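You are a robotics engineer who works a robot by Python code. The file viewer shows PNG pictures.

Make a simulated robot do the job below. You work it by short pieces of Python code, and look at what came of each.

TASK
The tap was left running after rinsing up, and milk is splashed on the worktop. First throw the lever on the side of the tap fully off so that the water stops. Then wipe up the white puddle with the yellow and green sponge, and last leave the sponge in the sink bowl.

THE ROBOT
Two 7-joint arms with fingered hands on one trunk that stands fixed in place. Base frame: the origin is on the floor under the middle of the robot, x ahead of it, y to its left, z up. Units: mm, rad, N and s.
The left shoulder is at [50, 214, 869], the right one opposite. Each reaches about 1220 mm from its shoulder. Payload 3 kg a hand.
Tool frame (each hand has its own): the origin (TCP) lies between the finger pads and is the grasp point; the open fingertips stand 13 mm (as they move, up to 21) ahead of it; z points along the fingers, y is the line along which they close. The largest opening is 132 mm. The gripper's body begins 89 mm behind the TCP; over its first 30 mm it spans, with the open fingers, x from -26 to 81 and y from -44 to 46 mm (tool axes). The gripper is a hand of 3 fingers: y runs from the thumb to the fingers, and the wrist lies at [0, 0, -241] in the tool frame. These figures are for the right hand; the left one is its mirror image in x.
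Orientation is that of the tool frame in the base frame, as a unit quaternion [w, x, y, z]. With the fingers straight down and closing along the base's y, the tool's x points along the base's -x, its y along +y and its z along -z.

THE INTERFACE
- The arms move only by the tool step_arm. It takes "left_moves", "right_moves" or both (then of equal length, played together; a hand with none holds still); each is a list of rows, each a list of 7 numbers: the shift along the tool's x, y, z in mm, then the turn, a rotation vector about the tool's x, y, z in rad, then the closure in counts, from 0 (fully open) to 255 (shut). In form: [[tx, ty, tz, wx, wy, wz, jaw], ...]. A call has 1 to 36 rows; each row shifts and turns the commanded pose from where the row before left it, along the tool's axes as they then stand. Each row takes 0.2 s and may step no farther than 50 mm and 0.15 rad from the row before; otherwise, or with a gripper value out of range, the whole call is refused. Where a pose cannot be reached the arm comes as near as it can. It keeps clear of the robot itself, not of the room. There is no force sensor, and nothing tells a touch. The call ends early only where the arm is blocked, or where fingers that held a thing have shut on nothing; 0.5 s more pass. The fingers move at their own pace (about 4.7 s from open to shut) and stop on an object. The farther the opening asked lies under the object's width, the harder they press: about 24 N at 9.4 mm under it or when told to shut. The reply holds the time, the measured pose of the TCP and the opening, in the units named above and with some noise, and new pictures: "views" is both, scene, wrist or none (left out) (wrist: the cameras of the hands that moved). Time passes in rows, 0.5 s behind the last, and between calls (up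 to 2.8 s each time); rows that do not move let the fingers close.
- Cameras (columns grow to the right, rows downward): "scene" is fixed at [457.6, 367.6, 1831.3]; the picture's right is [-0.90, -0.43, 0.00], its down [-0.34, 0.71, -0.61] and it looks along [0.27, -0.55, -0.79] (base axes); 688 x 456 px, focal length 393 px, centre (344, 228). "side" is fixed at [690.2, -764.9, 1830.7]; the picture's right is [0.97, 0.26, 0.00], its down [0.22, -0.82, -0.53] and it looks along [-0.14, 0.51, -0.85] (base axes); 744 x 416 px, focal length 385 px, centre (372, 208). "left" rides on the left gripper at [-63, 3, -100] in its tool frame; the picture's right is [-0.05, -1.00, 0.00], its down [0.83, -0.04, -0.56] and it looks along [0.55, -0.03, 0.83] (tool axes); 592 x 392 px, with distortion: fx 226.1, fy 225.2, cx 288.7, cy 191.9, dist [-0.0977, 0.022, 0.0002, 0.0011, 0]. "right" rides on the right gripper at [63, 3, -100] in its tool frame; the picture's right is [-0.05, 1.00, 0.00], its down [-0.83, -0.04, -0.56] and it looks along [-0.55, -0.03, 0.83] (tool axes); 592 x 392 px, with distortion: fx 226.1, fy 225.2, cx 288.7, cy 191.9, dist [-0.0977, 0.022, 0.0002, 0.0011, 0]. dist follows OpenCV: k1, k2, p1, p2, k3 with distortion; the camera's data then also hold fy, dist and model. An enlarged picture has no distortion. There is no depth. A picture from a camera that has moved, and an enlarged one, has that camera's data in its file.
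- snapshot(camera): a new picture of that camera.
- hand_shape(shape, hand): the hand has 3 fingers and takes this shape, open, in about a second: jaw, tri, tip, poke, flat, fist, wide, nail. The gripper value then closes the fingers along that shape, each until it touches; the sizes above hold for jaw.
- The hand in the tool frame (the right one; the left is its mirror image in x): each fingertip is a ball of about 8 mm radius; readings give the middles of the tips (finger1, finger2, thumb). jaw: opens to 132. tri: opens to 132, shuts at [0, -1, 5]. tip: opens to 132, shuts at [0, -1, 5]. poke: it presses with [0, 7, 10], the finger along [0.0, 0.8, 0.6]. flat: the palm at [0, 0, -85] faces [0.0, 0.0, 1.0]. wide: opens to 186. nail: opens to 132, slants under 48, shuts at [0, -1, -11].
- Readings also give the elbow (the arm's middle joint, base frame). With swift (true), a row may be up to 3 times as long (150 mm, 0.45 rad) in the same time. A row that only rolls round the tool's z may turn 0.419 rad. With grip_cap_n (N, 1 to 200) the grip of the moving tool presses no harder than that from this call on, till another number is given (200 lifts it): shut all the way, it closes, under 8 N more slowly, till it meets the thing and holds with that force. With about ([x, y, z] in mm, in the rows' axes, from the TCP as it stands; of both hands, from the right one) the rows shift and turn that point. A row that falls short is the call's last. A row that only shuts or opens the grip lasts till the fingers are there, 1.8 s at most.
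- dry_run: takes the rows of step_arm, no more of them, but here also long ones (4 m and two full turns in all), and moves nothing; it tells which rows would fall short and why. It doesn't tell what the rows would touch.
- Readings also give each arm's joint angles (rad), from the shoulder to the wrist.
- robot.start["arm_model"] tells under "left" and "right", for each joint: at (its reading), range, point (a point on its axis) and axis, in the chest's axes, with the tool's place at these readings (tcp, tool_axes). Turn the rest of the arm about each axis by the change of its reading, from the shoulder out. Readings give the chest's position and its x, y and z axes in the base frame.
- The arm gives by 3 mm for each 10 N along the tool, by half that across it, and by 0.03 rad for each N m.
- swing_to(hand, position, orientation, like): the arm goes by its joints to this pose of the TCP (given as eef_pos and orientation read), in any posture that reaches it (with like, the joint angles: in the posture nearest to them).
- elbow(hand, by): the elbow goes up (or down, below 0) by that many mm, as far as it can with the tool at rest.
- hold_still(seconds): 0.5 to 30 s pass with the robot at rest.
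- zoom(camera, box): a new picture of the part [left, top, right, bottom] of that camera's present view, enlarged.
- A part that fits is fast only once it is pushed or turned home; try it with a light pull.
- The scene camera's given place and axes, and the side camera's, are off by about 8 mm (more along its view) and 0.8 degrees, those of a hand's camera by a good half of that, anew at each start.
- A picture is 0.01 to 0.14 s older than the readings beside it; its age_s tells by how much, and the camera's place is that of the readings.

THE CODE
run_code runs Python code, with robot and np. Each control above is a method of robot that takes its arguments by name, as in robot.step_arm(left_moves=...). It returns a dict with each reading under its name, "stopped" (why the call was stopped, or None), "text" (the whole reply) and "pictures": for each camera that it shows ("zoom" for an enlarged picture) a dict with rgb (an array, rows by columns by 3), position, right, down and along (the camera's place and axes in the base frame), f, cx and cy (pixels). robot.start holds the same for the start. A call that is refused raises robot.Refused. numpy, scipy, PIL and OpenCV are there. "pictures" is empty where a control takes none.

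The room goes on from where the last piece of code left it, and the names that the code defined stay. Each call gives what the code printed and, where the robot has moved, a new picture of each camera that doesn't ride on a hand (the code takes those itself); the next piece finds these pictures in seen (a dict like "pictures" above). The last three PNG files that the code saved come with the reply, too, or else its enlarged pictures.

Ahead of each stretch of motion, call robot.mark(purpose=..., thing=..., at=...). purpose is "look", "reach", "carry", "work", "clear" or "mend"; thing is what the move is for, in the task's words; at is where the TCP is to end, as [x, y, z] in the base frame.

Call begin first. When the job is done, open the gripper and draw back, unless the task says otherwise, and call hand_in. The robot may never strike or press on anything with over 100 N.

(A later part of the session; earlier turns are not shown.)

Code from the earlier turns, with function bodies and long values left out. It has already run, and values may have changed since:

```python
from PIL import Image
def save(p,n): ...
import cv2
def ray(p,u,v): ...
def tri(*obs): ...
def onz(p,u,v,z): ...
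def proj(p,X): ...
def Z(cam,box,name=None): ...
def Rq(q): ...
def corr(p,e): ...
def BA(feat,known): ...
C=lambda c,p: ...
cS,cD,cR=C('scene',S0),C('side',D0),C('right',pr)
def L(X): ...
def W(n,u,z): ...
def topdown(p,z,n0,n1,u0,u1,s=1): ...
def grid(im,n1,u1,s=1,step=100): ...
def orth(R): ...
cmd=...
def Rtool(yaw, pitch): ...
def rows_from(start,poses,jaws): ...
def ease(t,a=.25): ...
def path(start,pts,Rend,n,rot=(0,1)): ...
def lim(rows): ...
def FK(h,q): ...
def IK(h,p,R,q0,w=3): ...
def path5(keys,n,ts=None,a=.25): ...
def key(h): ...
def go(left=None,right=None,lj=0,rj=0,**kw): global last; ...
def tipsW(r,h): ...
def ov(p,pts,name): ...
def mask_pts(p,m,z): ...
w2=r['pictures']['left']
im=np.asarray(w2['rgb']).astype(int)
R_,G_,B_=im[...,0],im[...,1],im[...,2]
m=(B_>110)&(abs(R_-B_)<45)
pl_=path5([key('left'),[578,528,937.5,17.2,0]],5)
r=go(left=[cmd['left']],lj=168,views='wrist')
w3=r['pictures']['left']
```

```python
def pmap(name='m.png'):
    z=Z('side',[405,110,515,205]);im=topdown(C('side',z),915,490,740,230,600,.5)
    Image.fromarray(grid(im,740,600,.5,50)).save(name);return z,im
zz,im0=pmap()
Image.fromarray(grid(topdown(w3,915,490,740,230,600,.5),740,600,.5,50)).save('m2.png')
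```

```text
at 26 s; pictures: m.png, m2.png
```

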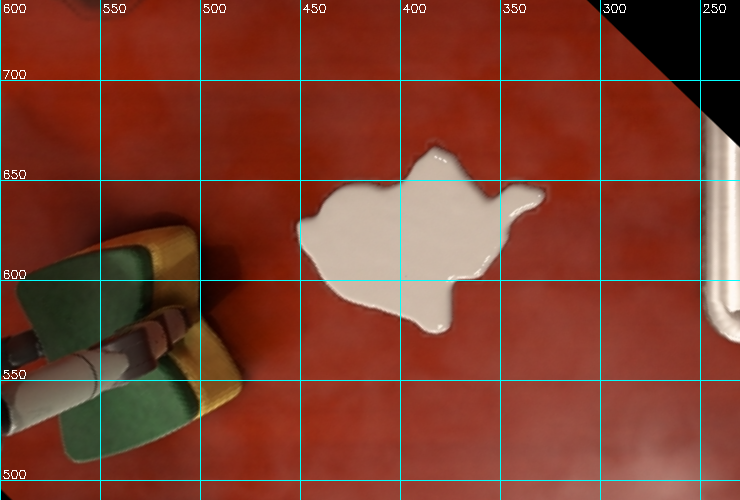

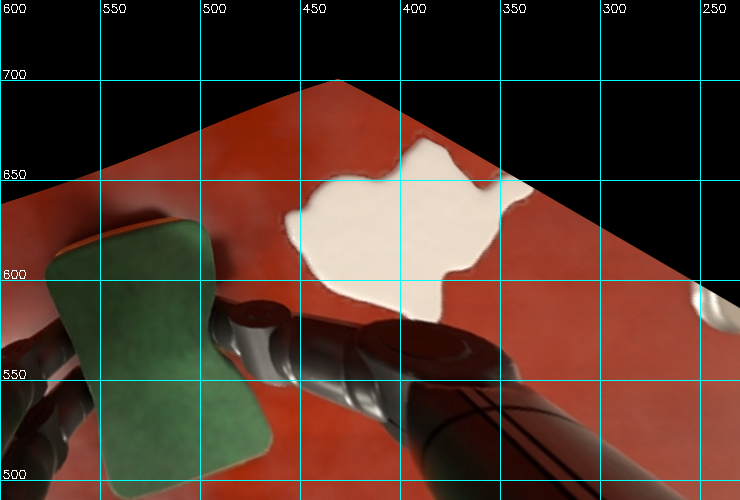

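```python
p1=path5([key('left'),[598,514,945,9,0],[620,497,935,0,0]],6)
p2=path5([[620,497,935,0,0],[620,400,935,0,0]],18,a=.1)
d=robot.dry_run(left_moves=rows_from(cmd['left'],p1+p2,168))['text'];print(d)
if 'every row' in d:
    robot.mark(purpose='work',thing='white puddle, with the sponge',at=p2[-1][0].tolist())
    r=go(left=p1+p2,lj=168,views='wrist');save(r['pictures']['left'],'w3.png')
    zz,im=pmap();save(zz,'b3.png')
```

```text
every row is in reach
left fingertips at the last pose, as now bent (base frame): [[761.0, 38.0, 928.0], [740.0, 50.0, 929.0], [723.0, -2.0, 930.0]]
t 30.8 stopped None
left cmd [620. 400. 935.] meas [621.797 401.216 934.9  ] rot err [-0.003  0.005 -0.002] gap 40.3 [[-12.2, 30.3, 6.4], [12.2, 30.3, 5.6], [-0.5, -30.2, 4.5]] q [-0.269, 0.321, -0.003, 0.154, 0.002, 0.522, 1.302] elbow [ 387.876  335.    1281.5  ]
at 31 s; pictures: scene, side, w3.png, m.png, b3.png
```

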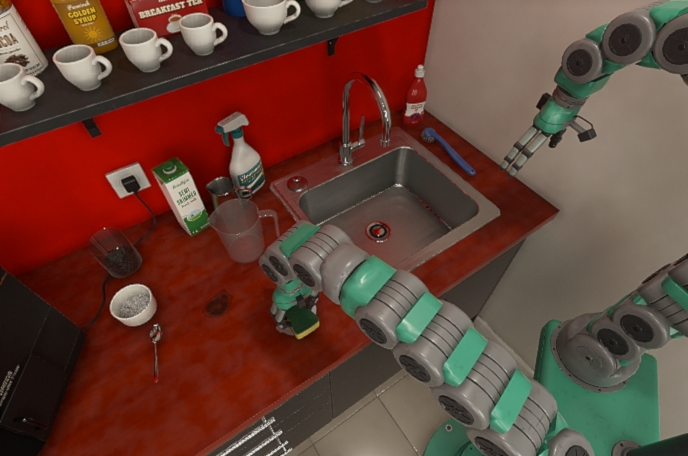

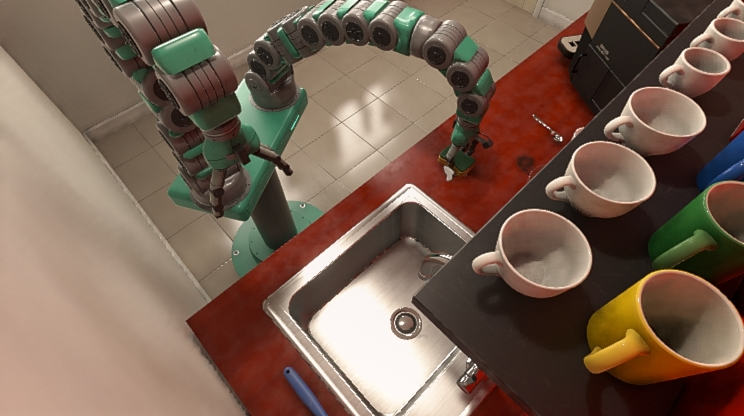

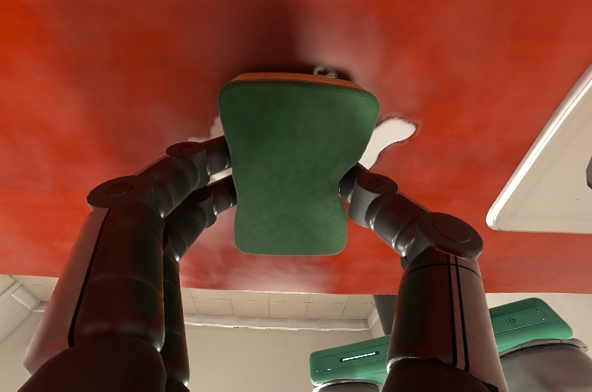

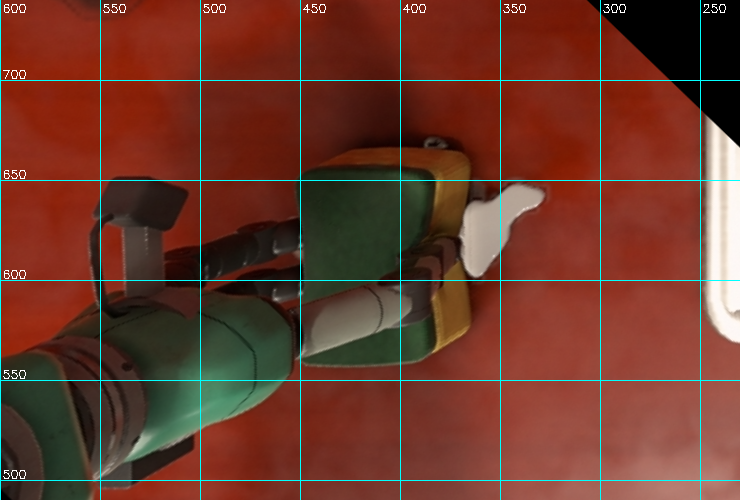

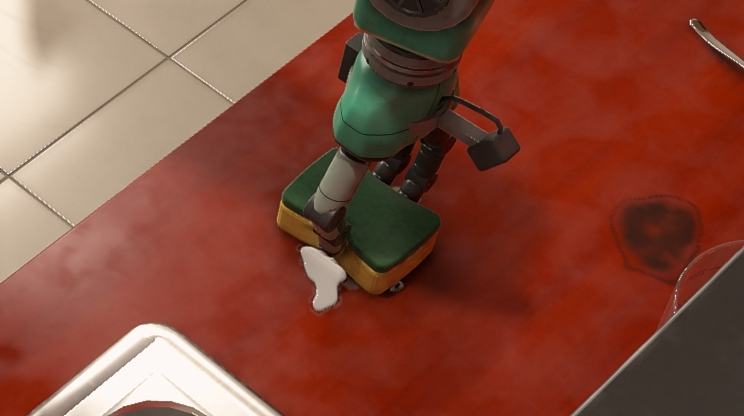

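```python
c1=Z('left',[140,40,440,240],'c1.png');c2=Z('scene',[260,285,340,350],'c2.png');c3=Z('right',[490,80,592,170],'c3.png')
```

```text
at 31 s; pictures: c1.png, c2.png, c3.png
```

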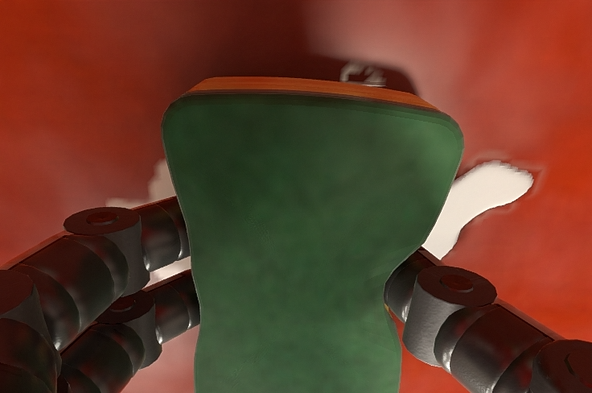

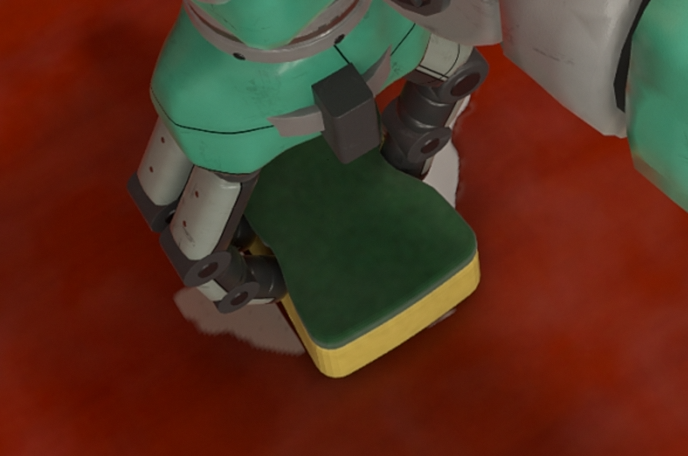

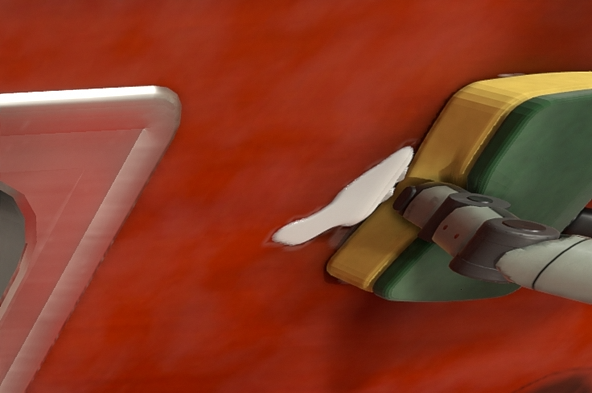

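```python
p2=path5([key('left'),[621,385,933,0,0],[626,305,933,0,0]],16,a=.1)
robot.mark(purpose='work',thing='white puddle, with the sponge',at=p2[-1][0].tolist())
r=go(left=p2,lj=168,views='wrist');save(r['pictures']['left'],'w3.png')
def smap(name='m2.png'):
    z=Z('scene',[240,265,360,365]);im=topdown(C('scene',z),915,490,740,230,600,.5)
    Image.fromarray(grid(im,740,600,.5,50)).save(name);return z,im
zs,ims=smap();zz=Z('side',[405,130,495,205],'b3.png')
```

```text
t 34.2 stopped None
left cmd [626. 305. 933.] meas [624.409 304.603 934.2  ] rot err [-0.003  0.005 -0.002] gap 40.3 [[-12.2, 30.3, 6.4], [12.2, 30.3, 5.6], [-0.5, -30.2, 4.5]] q [-0.344, 0.302, -0.044, 0.183, 0.052, 0.501, 1.436] elbow [ 383.686  271.442 1293.5  ]
at 34 s; pictures: scene, side, w3.png, m2.png, b3.png
```

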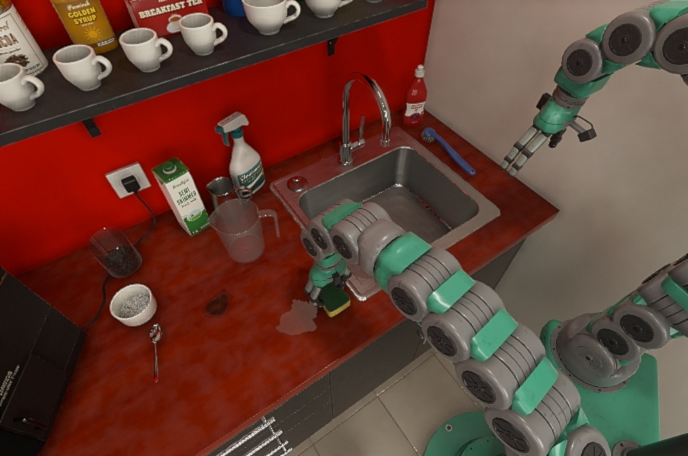

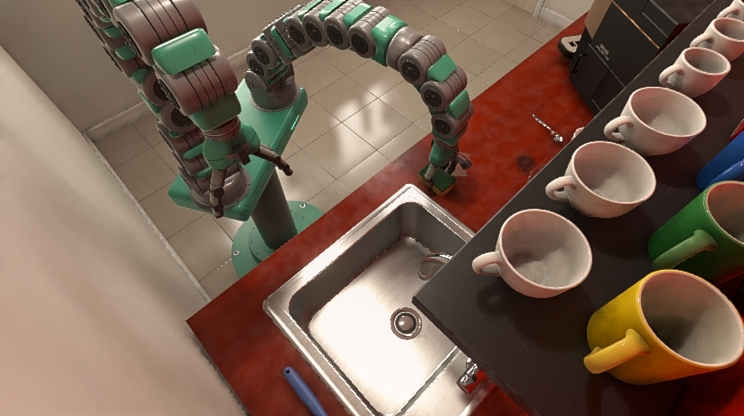

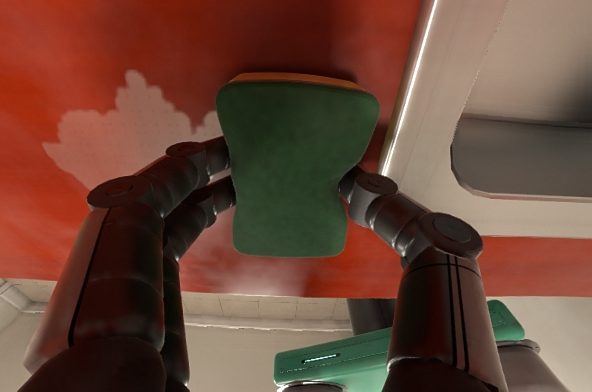

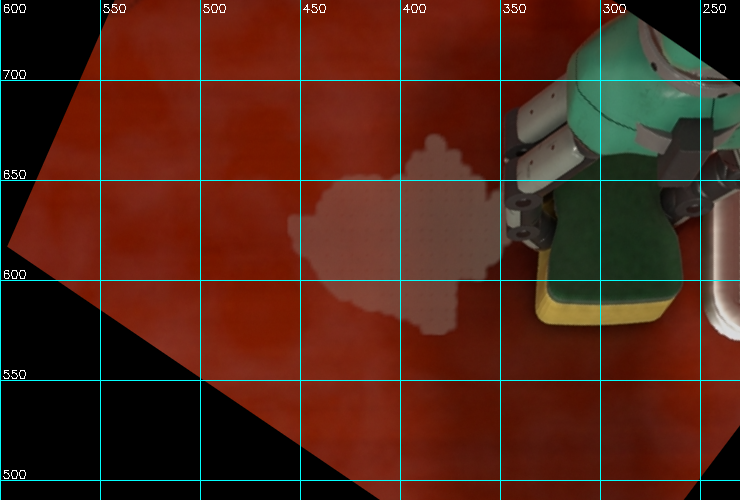

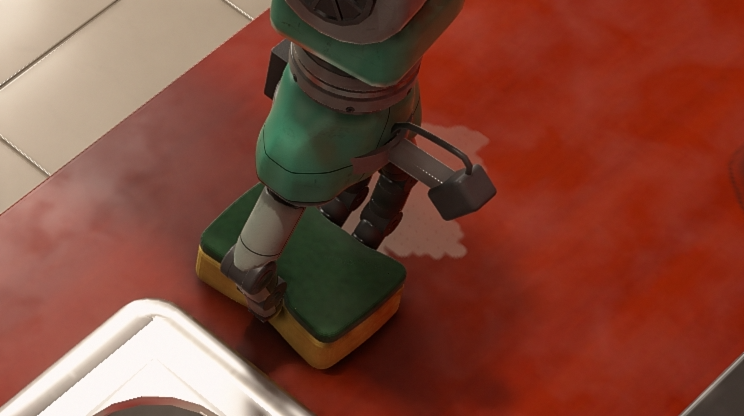

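```python
p2=path5([key('left'),[638,325,931.5,0,0],[638,500,931.5,0,0]],20,a=.1)
d=robot.dry_run(left_moves=rows_from(cmd['left'],p2,168))['text'];print(d)
if 'every row' in d:
    robot.mark(purpose='work',thing='white puddle, with the sponge',at=p2[-1][0].tolist())
    r=go(left=p2,lj=168,views='wrist');save(r['pictures']['left'],'w3.png')
    zz,im=pmap();save(zz,'b3.png')
```

```text
every row is in reach
left fingertips at the last pose, as now bent (base frame): [[830.0, 117.0, 925.0], [810.0, 129.0, 925.0], [788.0, 71.0, 926.0]]
t 38.6 stopped None
left cmd [638.  500.  931.5] meas [637.124 497.934 931.7  ] rot err [ 0.004  0.005 -0.002] gap 40.3 [[-12.0, 28.7, 6.3], [11.7, 29.1, 6.5], [-0.7, -32.3, 4.5]] q [-0.195, 0.401, 0.026, 0.028, -0.019, 0.611, 1.169] elbow [ 407.686  399.596 1226.8  ]
at 39 s; pictures: scene, side, w3.png, m.png, b3.png
```

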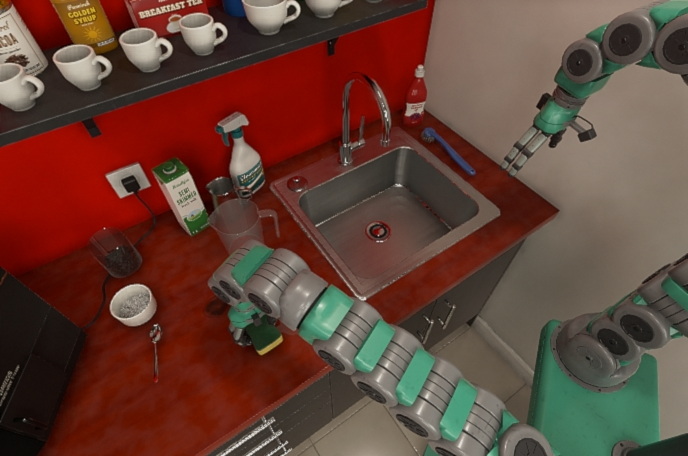

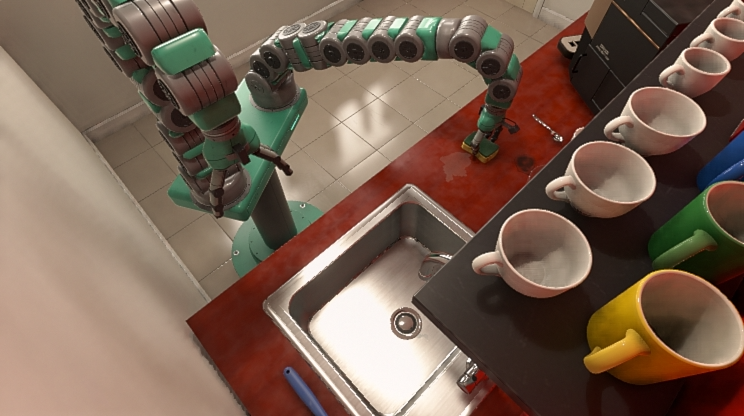

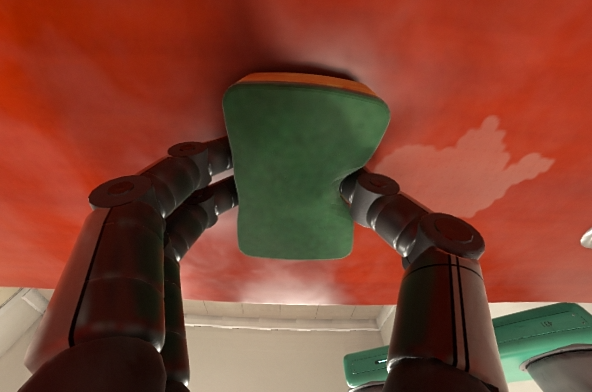

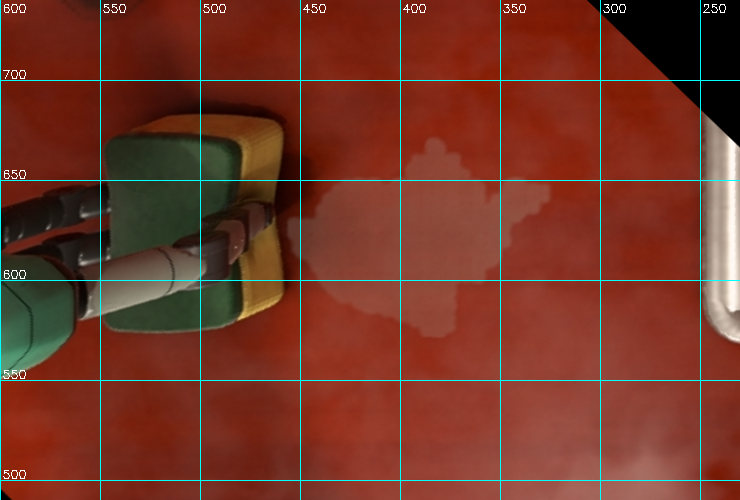

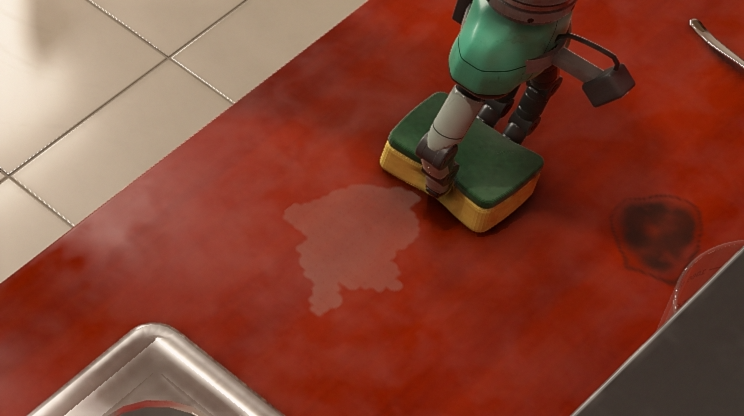

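```python
ref=topdown(cD,915,490,740,230,600,.5)
def val(im,n,u,k=4):
    r_,c_=int((740-n)*2),int((600-u)*2);return im[r_-k:r_+k,c_-k:c_+k].reshape(-1,3).mean(0)
for n in(560,566,578,584,590,600,620,640,655,665,678):print(n,val(im,n,382),val(ims,n,382),val(im0,n,382))
g=cv2.GaussianBlur(im[...,1].astype(float),(0,0),1.5)
Image.fromarray(np.clip((g-25)*4,0,255).astype('uint8')).save('g.png')
zz2,im2=pmap('m3.png');print(val(im2,620,382),val(im2,665,382),val(im2,678,382))
```

```text
560 [146.844  46.281  28.172] [94.266 19.531  1.547] [146.828  46.062  27.172]
566 [144.344  46.453  28.672] [92.625 19.062  1.875] [144.188  46.375  27.969]
578 [146.25   70.203  53.641] [108.406  67.047  55.   ] [209.781 192.016 175.406]
584 [147.375  69.984  53.828] [107.016  66.312  54.719] [204.531 185.703 169.203]
590 [148.031  73.109  56.375] [108.734  67.547  56.016] [203.328 184.188 167.547]
600 [143.312  73.328  57.516] [104.969  67.297  55.969] [204.578 185.312 169.422]
620 [138.703  70.281  56.516] [101.172  66.641  55.312] [204.641 185.797 169.641]
640 [143.906  74.344  58.047] [103.078  67.469  55.859] [203.031 184.094 167.297]
655 [142.969  69.828  53.906] [104.531  66.719  55.156] [200.469 181.344 164.031]
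665 [140.516  68.125  52.781] [105.094  66.812  55.156] [143.344 109.938  98.609]
678 [137.531  35.969  14.875] [87.328 16.016  1.109] [138.984  37.453  16.953]
[138.984  70.766  56.234] [140.703  68.062  52.656] [137.469  35.766  14.922]
at 39 s; pictures: g.png, m3.png
```

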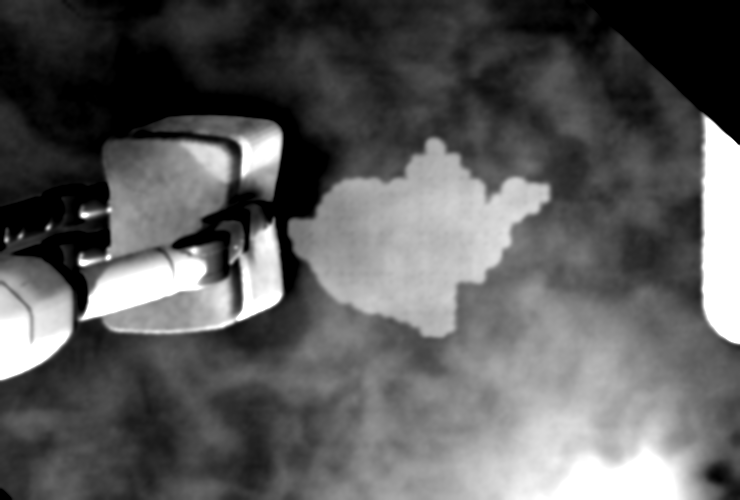

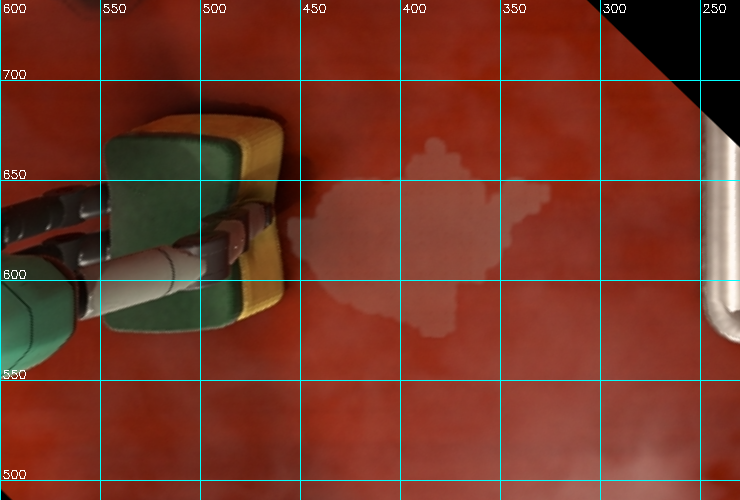

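```python
p2=path5([key('left'),[611,465,931.5,0,0],[611,305,931.5,0,0]],22,a=.1)
robot.mark(purpose='work',thing='white puddle, with the sponge',at=p2[-1][0].tolist())
r=go(left=p2,lj=168,views='wrist');save(r['pictures']['left'],'w3.png')
zs2,ims2=smap();save(zs2,'b3.png')
for n in(560,566,578,590,620,640,655,665,678):print(n,val(ims2,n,382),val(ims,n,382))
```

```text
t 43.3 stopped None
left cmd [611.  305.  931.5] meas [609.395 306.619 932.4  ] rot err [-0.002  0.009 -0.002] gap 40.4 [[-13.0, 30.1, 6.3], [12.2, 29.3, 6.2], [0.2, -31.3, 4.5]] q [-0.335, 0.286, -0.049, 0.211, 0.061, 0.482, 1.429] elbow [ 376.112  274.105 1298.3  ]
560 [91.344 18.125  0.859] [94.266 19.531  1.547]
566 [89.875 18.219  1.625] [92.625 19.062  1.875]
578 [94.219 40.797 29.766] [108.406  67.047  55.   ]
590 [94.219 41.859 31.047] [108.734  67.547  56.016]
620 [84.938 40.047 31.766] [101.172  66.641  55.312]
640 [89.891 43.062 33.375] [103.078  67.469  55.859]
655 [91.969 41.219 30.656] [104.531  66.719  55.156]
665 [91.094 40.641 30.812] [105.094  66.812  55.156]
678 [88.438 16.5    1.719] [87.328 16.016  1.109]
at 43 s; pictures: scene, side, w3.png, m2.png, b3.png
```

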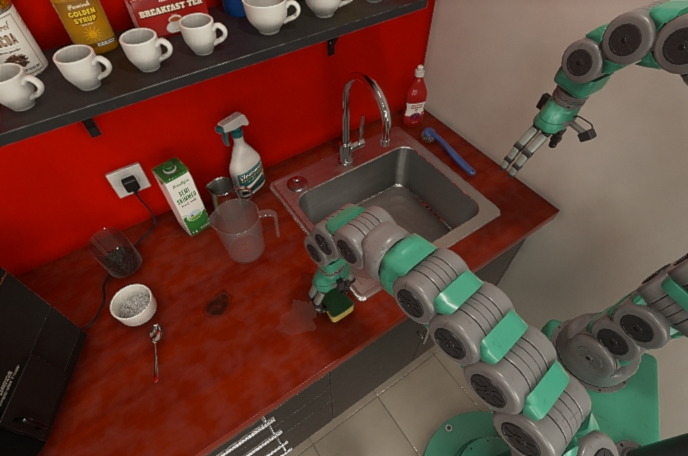

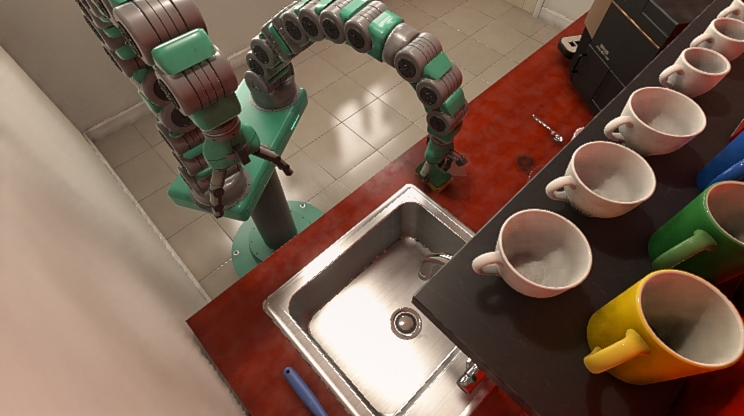

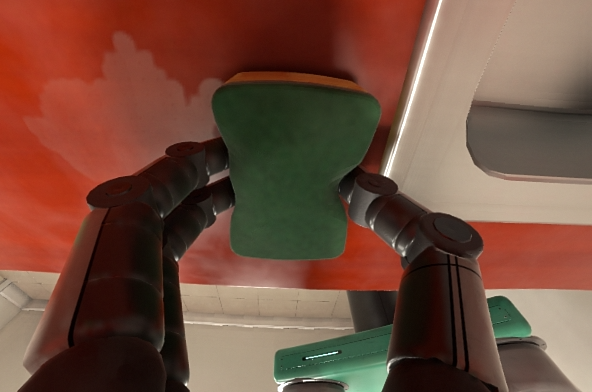

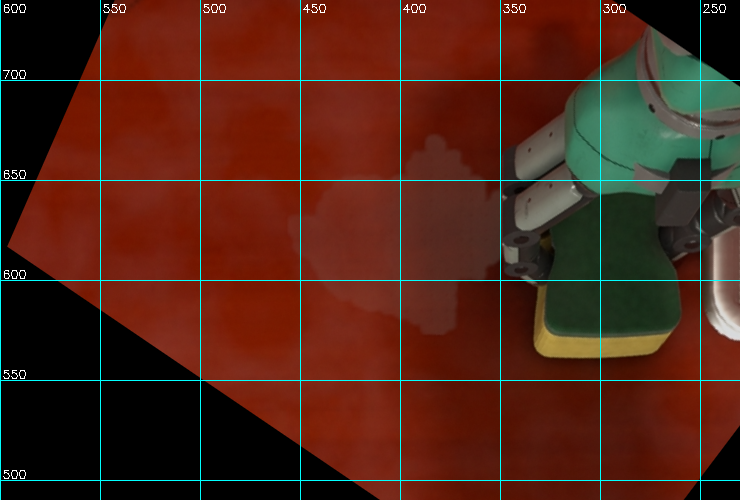

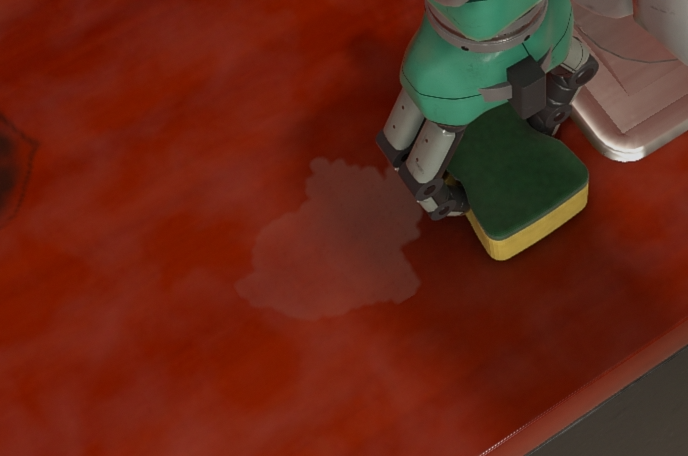

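```python
zs3,ims3=smap('m3.png')
for n in(590,620,665):print(n,val(ims3,n,382),val(ims2,n,382))
s1=Z('scene',[300,170,440,290],'s1.png');s2=Z('side',[340,215,460,350],'s2.png');s3=Z('right',[240,100,430,260],'s3.png')
```

```text
590 [94.203 42.125 31.281] [94.219 41.859 31.047]
620 [84.859 39.906 31.531] [84.938 40.047 31.766]
665 [91.125 40.828 31.047] [91.094 40.641 30.812]
at 43 s; pictures: s1.png, s2.png, s3.png
```

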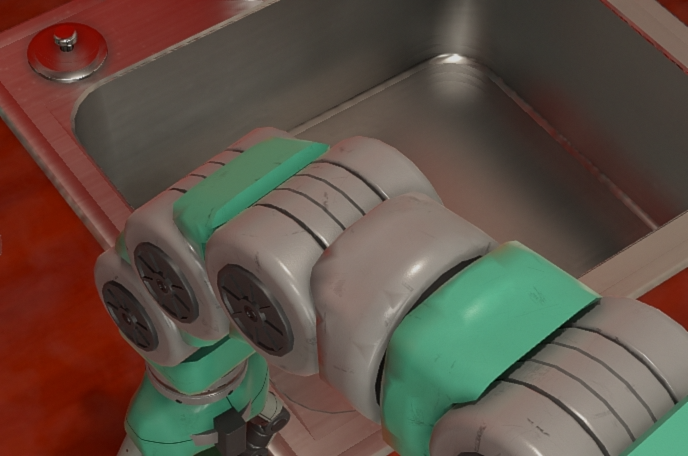

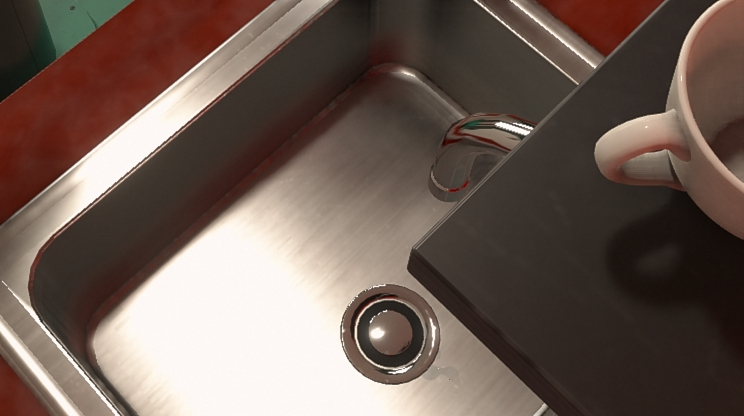

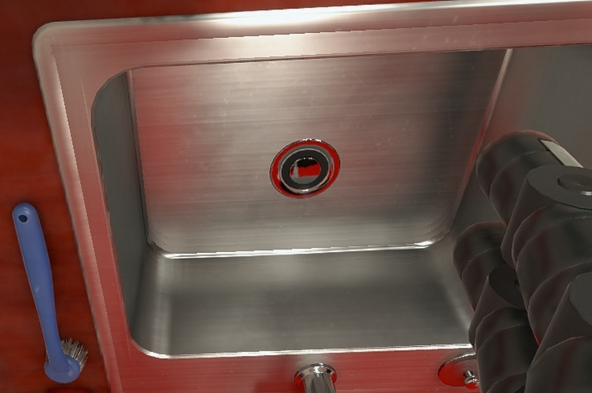

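```python
X,e=tri((C('side',s2),390.5,334),(C('right',s3),305.5,168),(cS,377.7,231.5));print('drain ring',L(X),e)
for uv in[(390,66),(92,335),(470,115)]:print(L(onz(C('side',s2),*uv,X[2]+3)))
p3=path5([key('left'),[613,298,965,0,0],[660,215,985,0,4],[715,105,955,0,8]],12)
p4=path5([[715,105,955,0,8],[728,95,860,0,4],[728,95,X[2]+20,0,0]],10)
d=robot.dry_run(left_moves=rows_from(cmd['left'],p3+p4,168))['text'];print(d,lim(rows_from(cmd['left'],p3+p4,168)))
if 'every row' in d:
    robot.mark(purpose='carry',thing='sponge, to the sink bowl',at=p4[-1][0].tolist())
    r=go(left=p3,lj=168,views='wrist');w5=r['pictures']['left'];save(w5,'w3.png')
    zs3,ims3=smap();save(zs3,'b3.png')
    for n in(566,590,620,665,678):print(n,val(ims3,n,382),val(ims2,n,382))
```

```text
drain ring [823.469 -18.342 745.435] [1.018 0.873 1.562]
[633.203 179.167 748.435]
[ 636.512 -215.9    748.435]
[727.387 196.65  748.435]
every row is in reach
left fingertips at the last pose, as now bent (base frame): [[697.0, -276.0, 759.0], [677.0, -263.0, 759.0], [656.0, -322.0, 760.0]] (np.float64(33.482472830766305), np.float64(0.026282358343383053))
t 46.3 stopped None
left cmd [715. 105. 955.] meas [716.593 104.639 954.1  ] rot err [-0.001 -0.004 -0.   ] gap 40.3 [[-13.0, 30.1, 6.3], [12.2, 29.3, 6.2], [0.2, -31.3, 4.5]] q [-0.48, 0.38, -0.131, 0.045, 0.082, 0.555, 1.768] elbow [ 429.311  152.825 1243.4  ]
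566 [122.797  28.234   4.141] [89.875 18.219  1.625]
590 [123.922  42.297  26.734] [94.219 41.859 31.047]
620 [114.219  41.328  29.391] [84.938 40.047 31.766]
665 [118.406  41.047  26.656] [91.094 40.641 30.812]
678 [121.281  27.578   4.203] [88.438 16.5    1.719]
at 46 s; pictures: scene, side, w3.png, m2.png, b3.png
```

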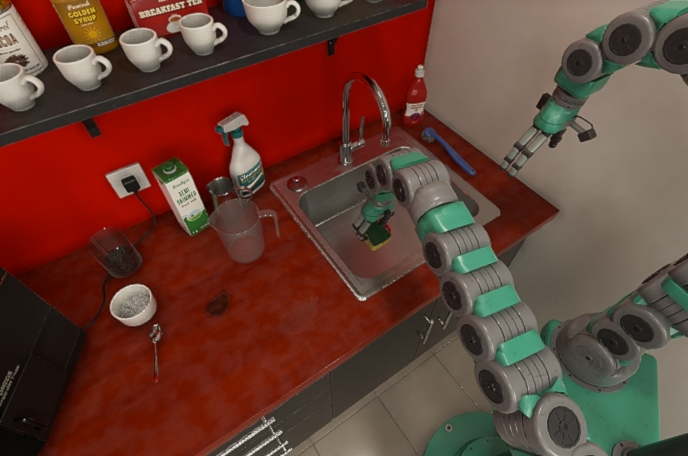

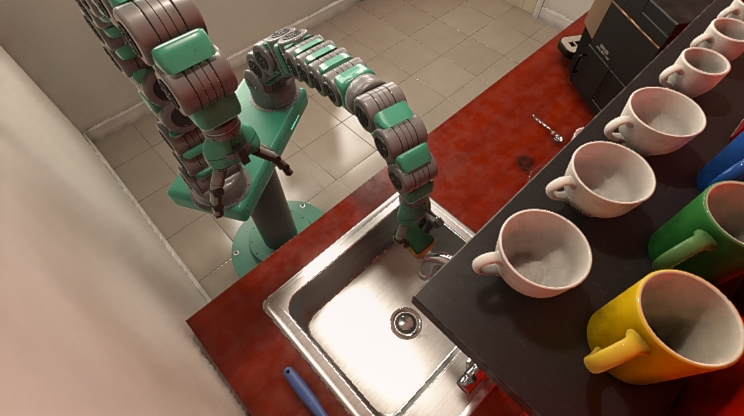

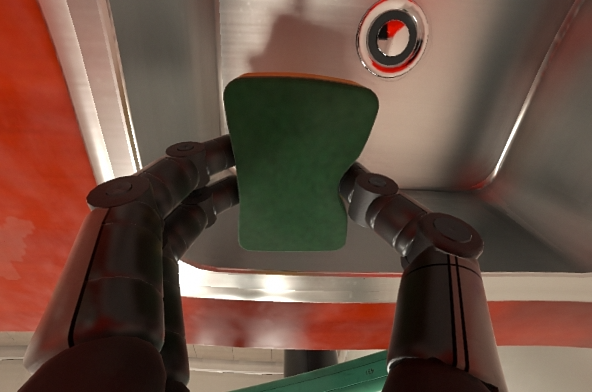

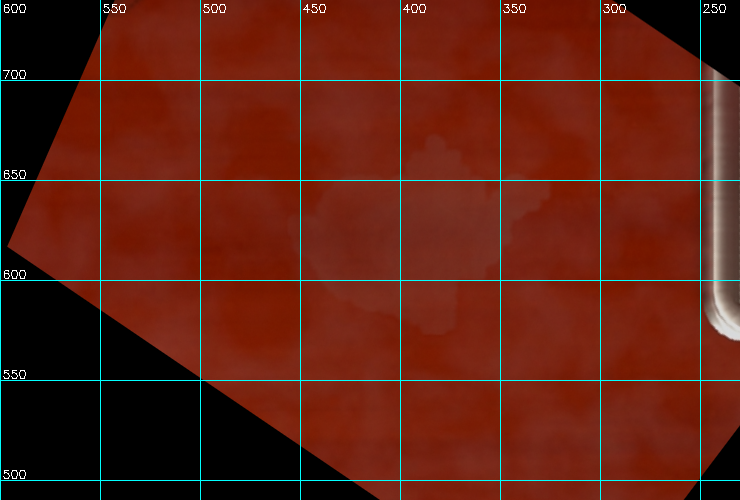

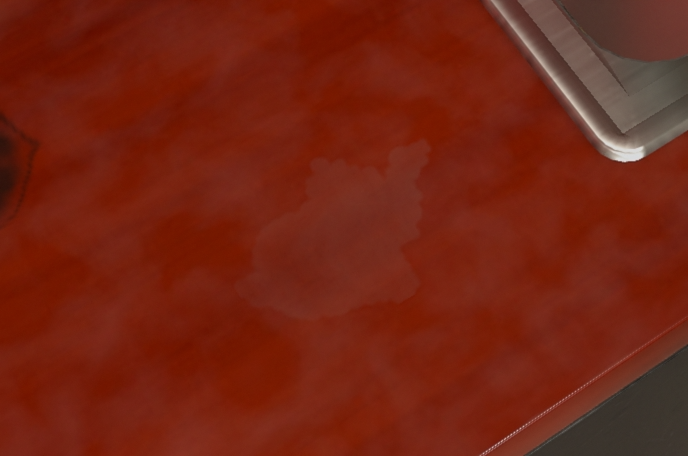

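```python
p4=path5([key('left'),[728,95,860,0,4],[728,95,766,0,0]],10,a=.3)
robot.mark(purpose='carry',thing='sponge, to the sink bowl',at=p4[-1][0].tolist())
r=go(left=p4,lj=168,views='wrist');save(r['pictures']['left'],'w3.png')
s2=Z('side',[350,215,460,320],'s2.png');s3=Z('right',[300,80,430,200],'s3.png')
```

```text
t 48.9 stopped None
left cmd [728.  95. 766.] meas [728.208  94.721 766.6  ] rot err [ 0.002 -0.001 -0.002] gap 40.4 [[-13.0, 30.1, 6.3], [12.2, 29.3, 6.2], [0.2, -31.3, 4.5]] q [-0.524, 0.527, -0.11, -0.049, 0.0, 0.586, 1.773] elbow [ 482.967  145.68  1072.7  ]
at 49 s; pictures: scene, side, w3.png, s2.png, s3.png
```

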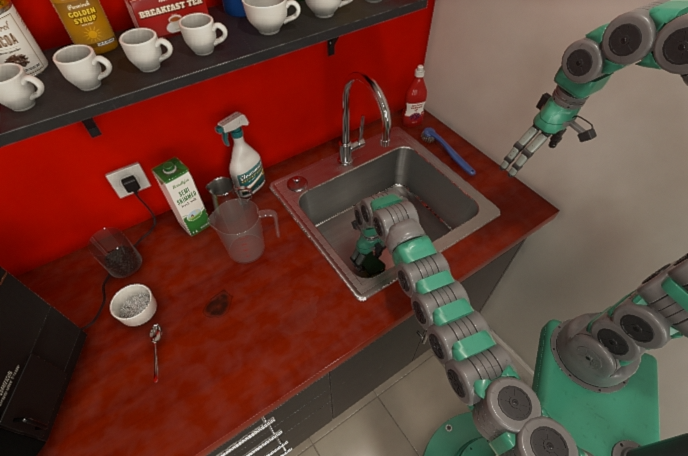

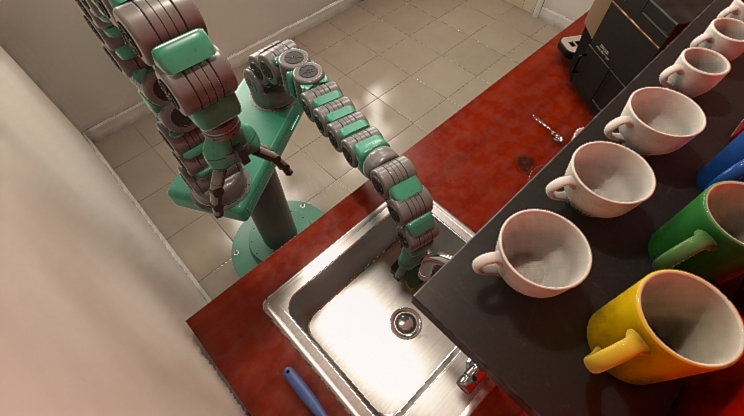

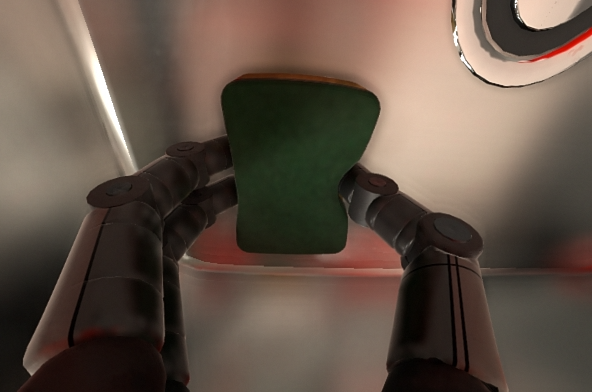

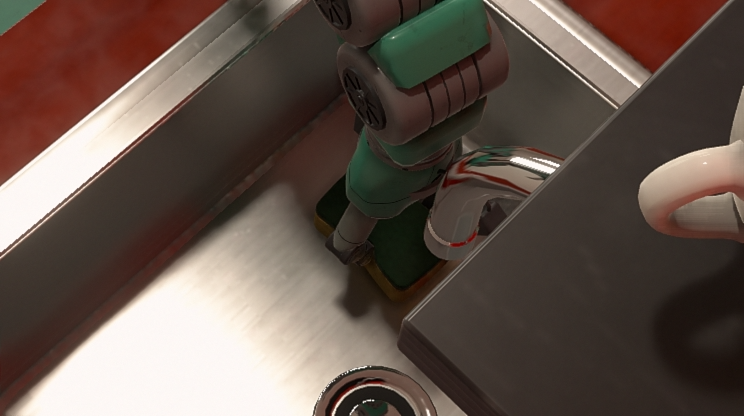

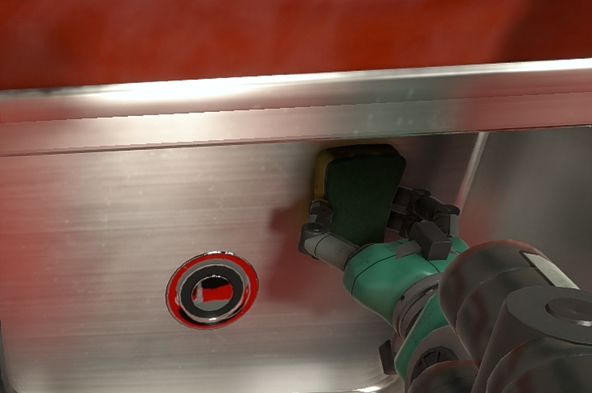

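```python
p5=path5([key('left'),[726,95,850,0,2],[700,105,975,0,5],[500,190,1130,0,0]],16)
js=[80]+[80 if p[0][2]<900 else 0 for p in p5]
d=robot.dry_run(left_moves=rows_from(cmd['left'],[cmd['left']]+p5,js))['text'];print(d,lim(rows_from(cmd['left'],p5,0)))
if 'every row' in d:
    robot.mark(purpose='clear',thing='sponge in the sink bowl',at=p5[-1][0].tolist())
    r=go(left=[cmd['left']]+p5,lj=js)
    Z('scene',[190,250,380,390],'f1.png');Z('scene',[290,70,470,290],'f2.png');Z('side',[330,130,520,400],'f3.png')
```

```text
every row is in reach
left fingertips at the last pose, as now bent (base frame): [[552.0, -77.0, 1124.0], [531.0, -64.0, 1124.0], [510.0, -123.0, 1125.0]] (np.float64(43.55118298111157), np.float64(0.02083535094661499))
t 53.6 stopped None
left cmd [ 500.  190. 1130.] meas [ 499.499  189.238 1130.3  ] rot err [ 0.001 -0.002 -0.002] gap 131.6 [[-12.1, 74.0, 4.8], [12.1, 74.1, 5.6], [-0.5, -75.2, 5.0]] q [-0.468, 0.155, -0.066, 0.227, 0.122, 0.586, 1.58] elbow [ 246.814  188.581 1436.1  ]
at 54 s; pictures: scene, side, f1.png, f2.png, f3.png
```

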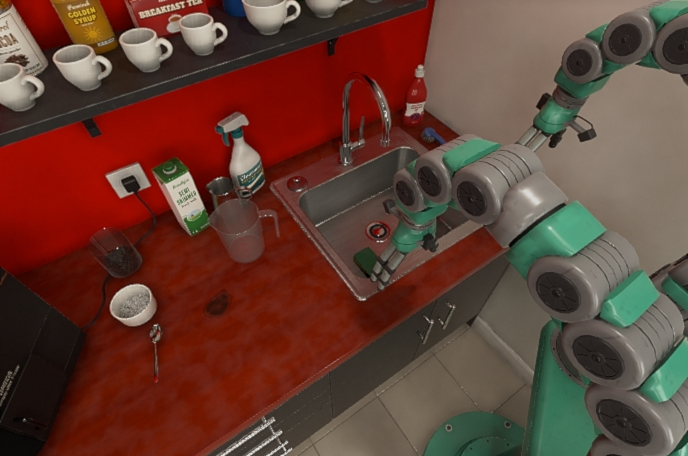

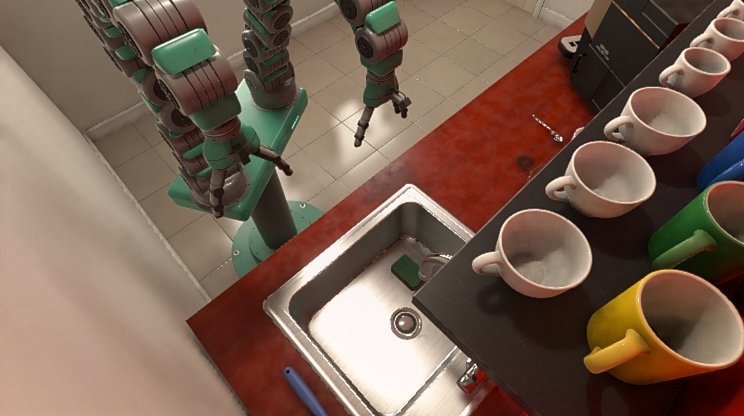

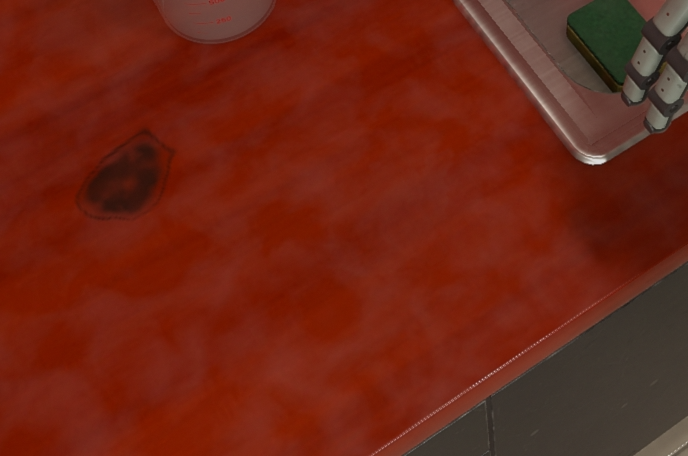

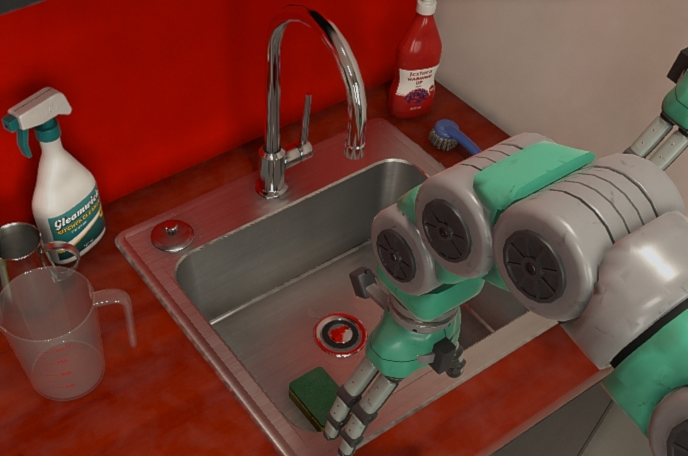

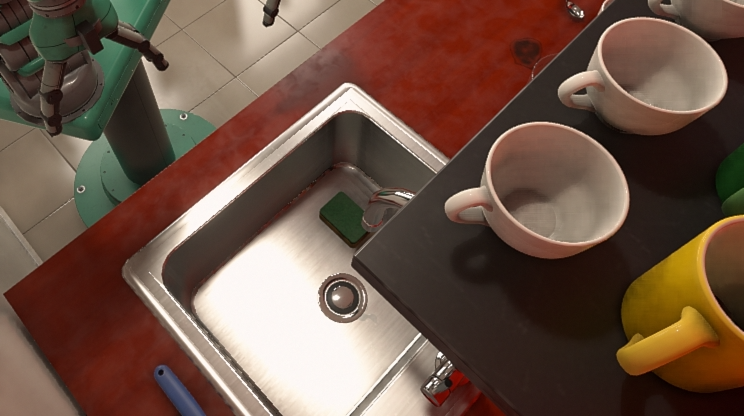

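Request:
hand_in()

```text
Handed in.
```

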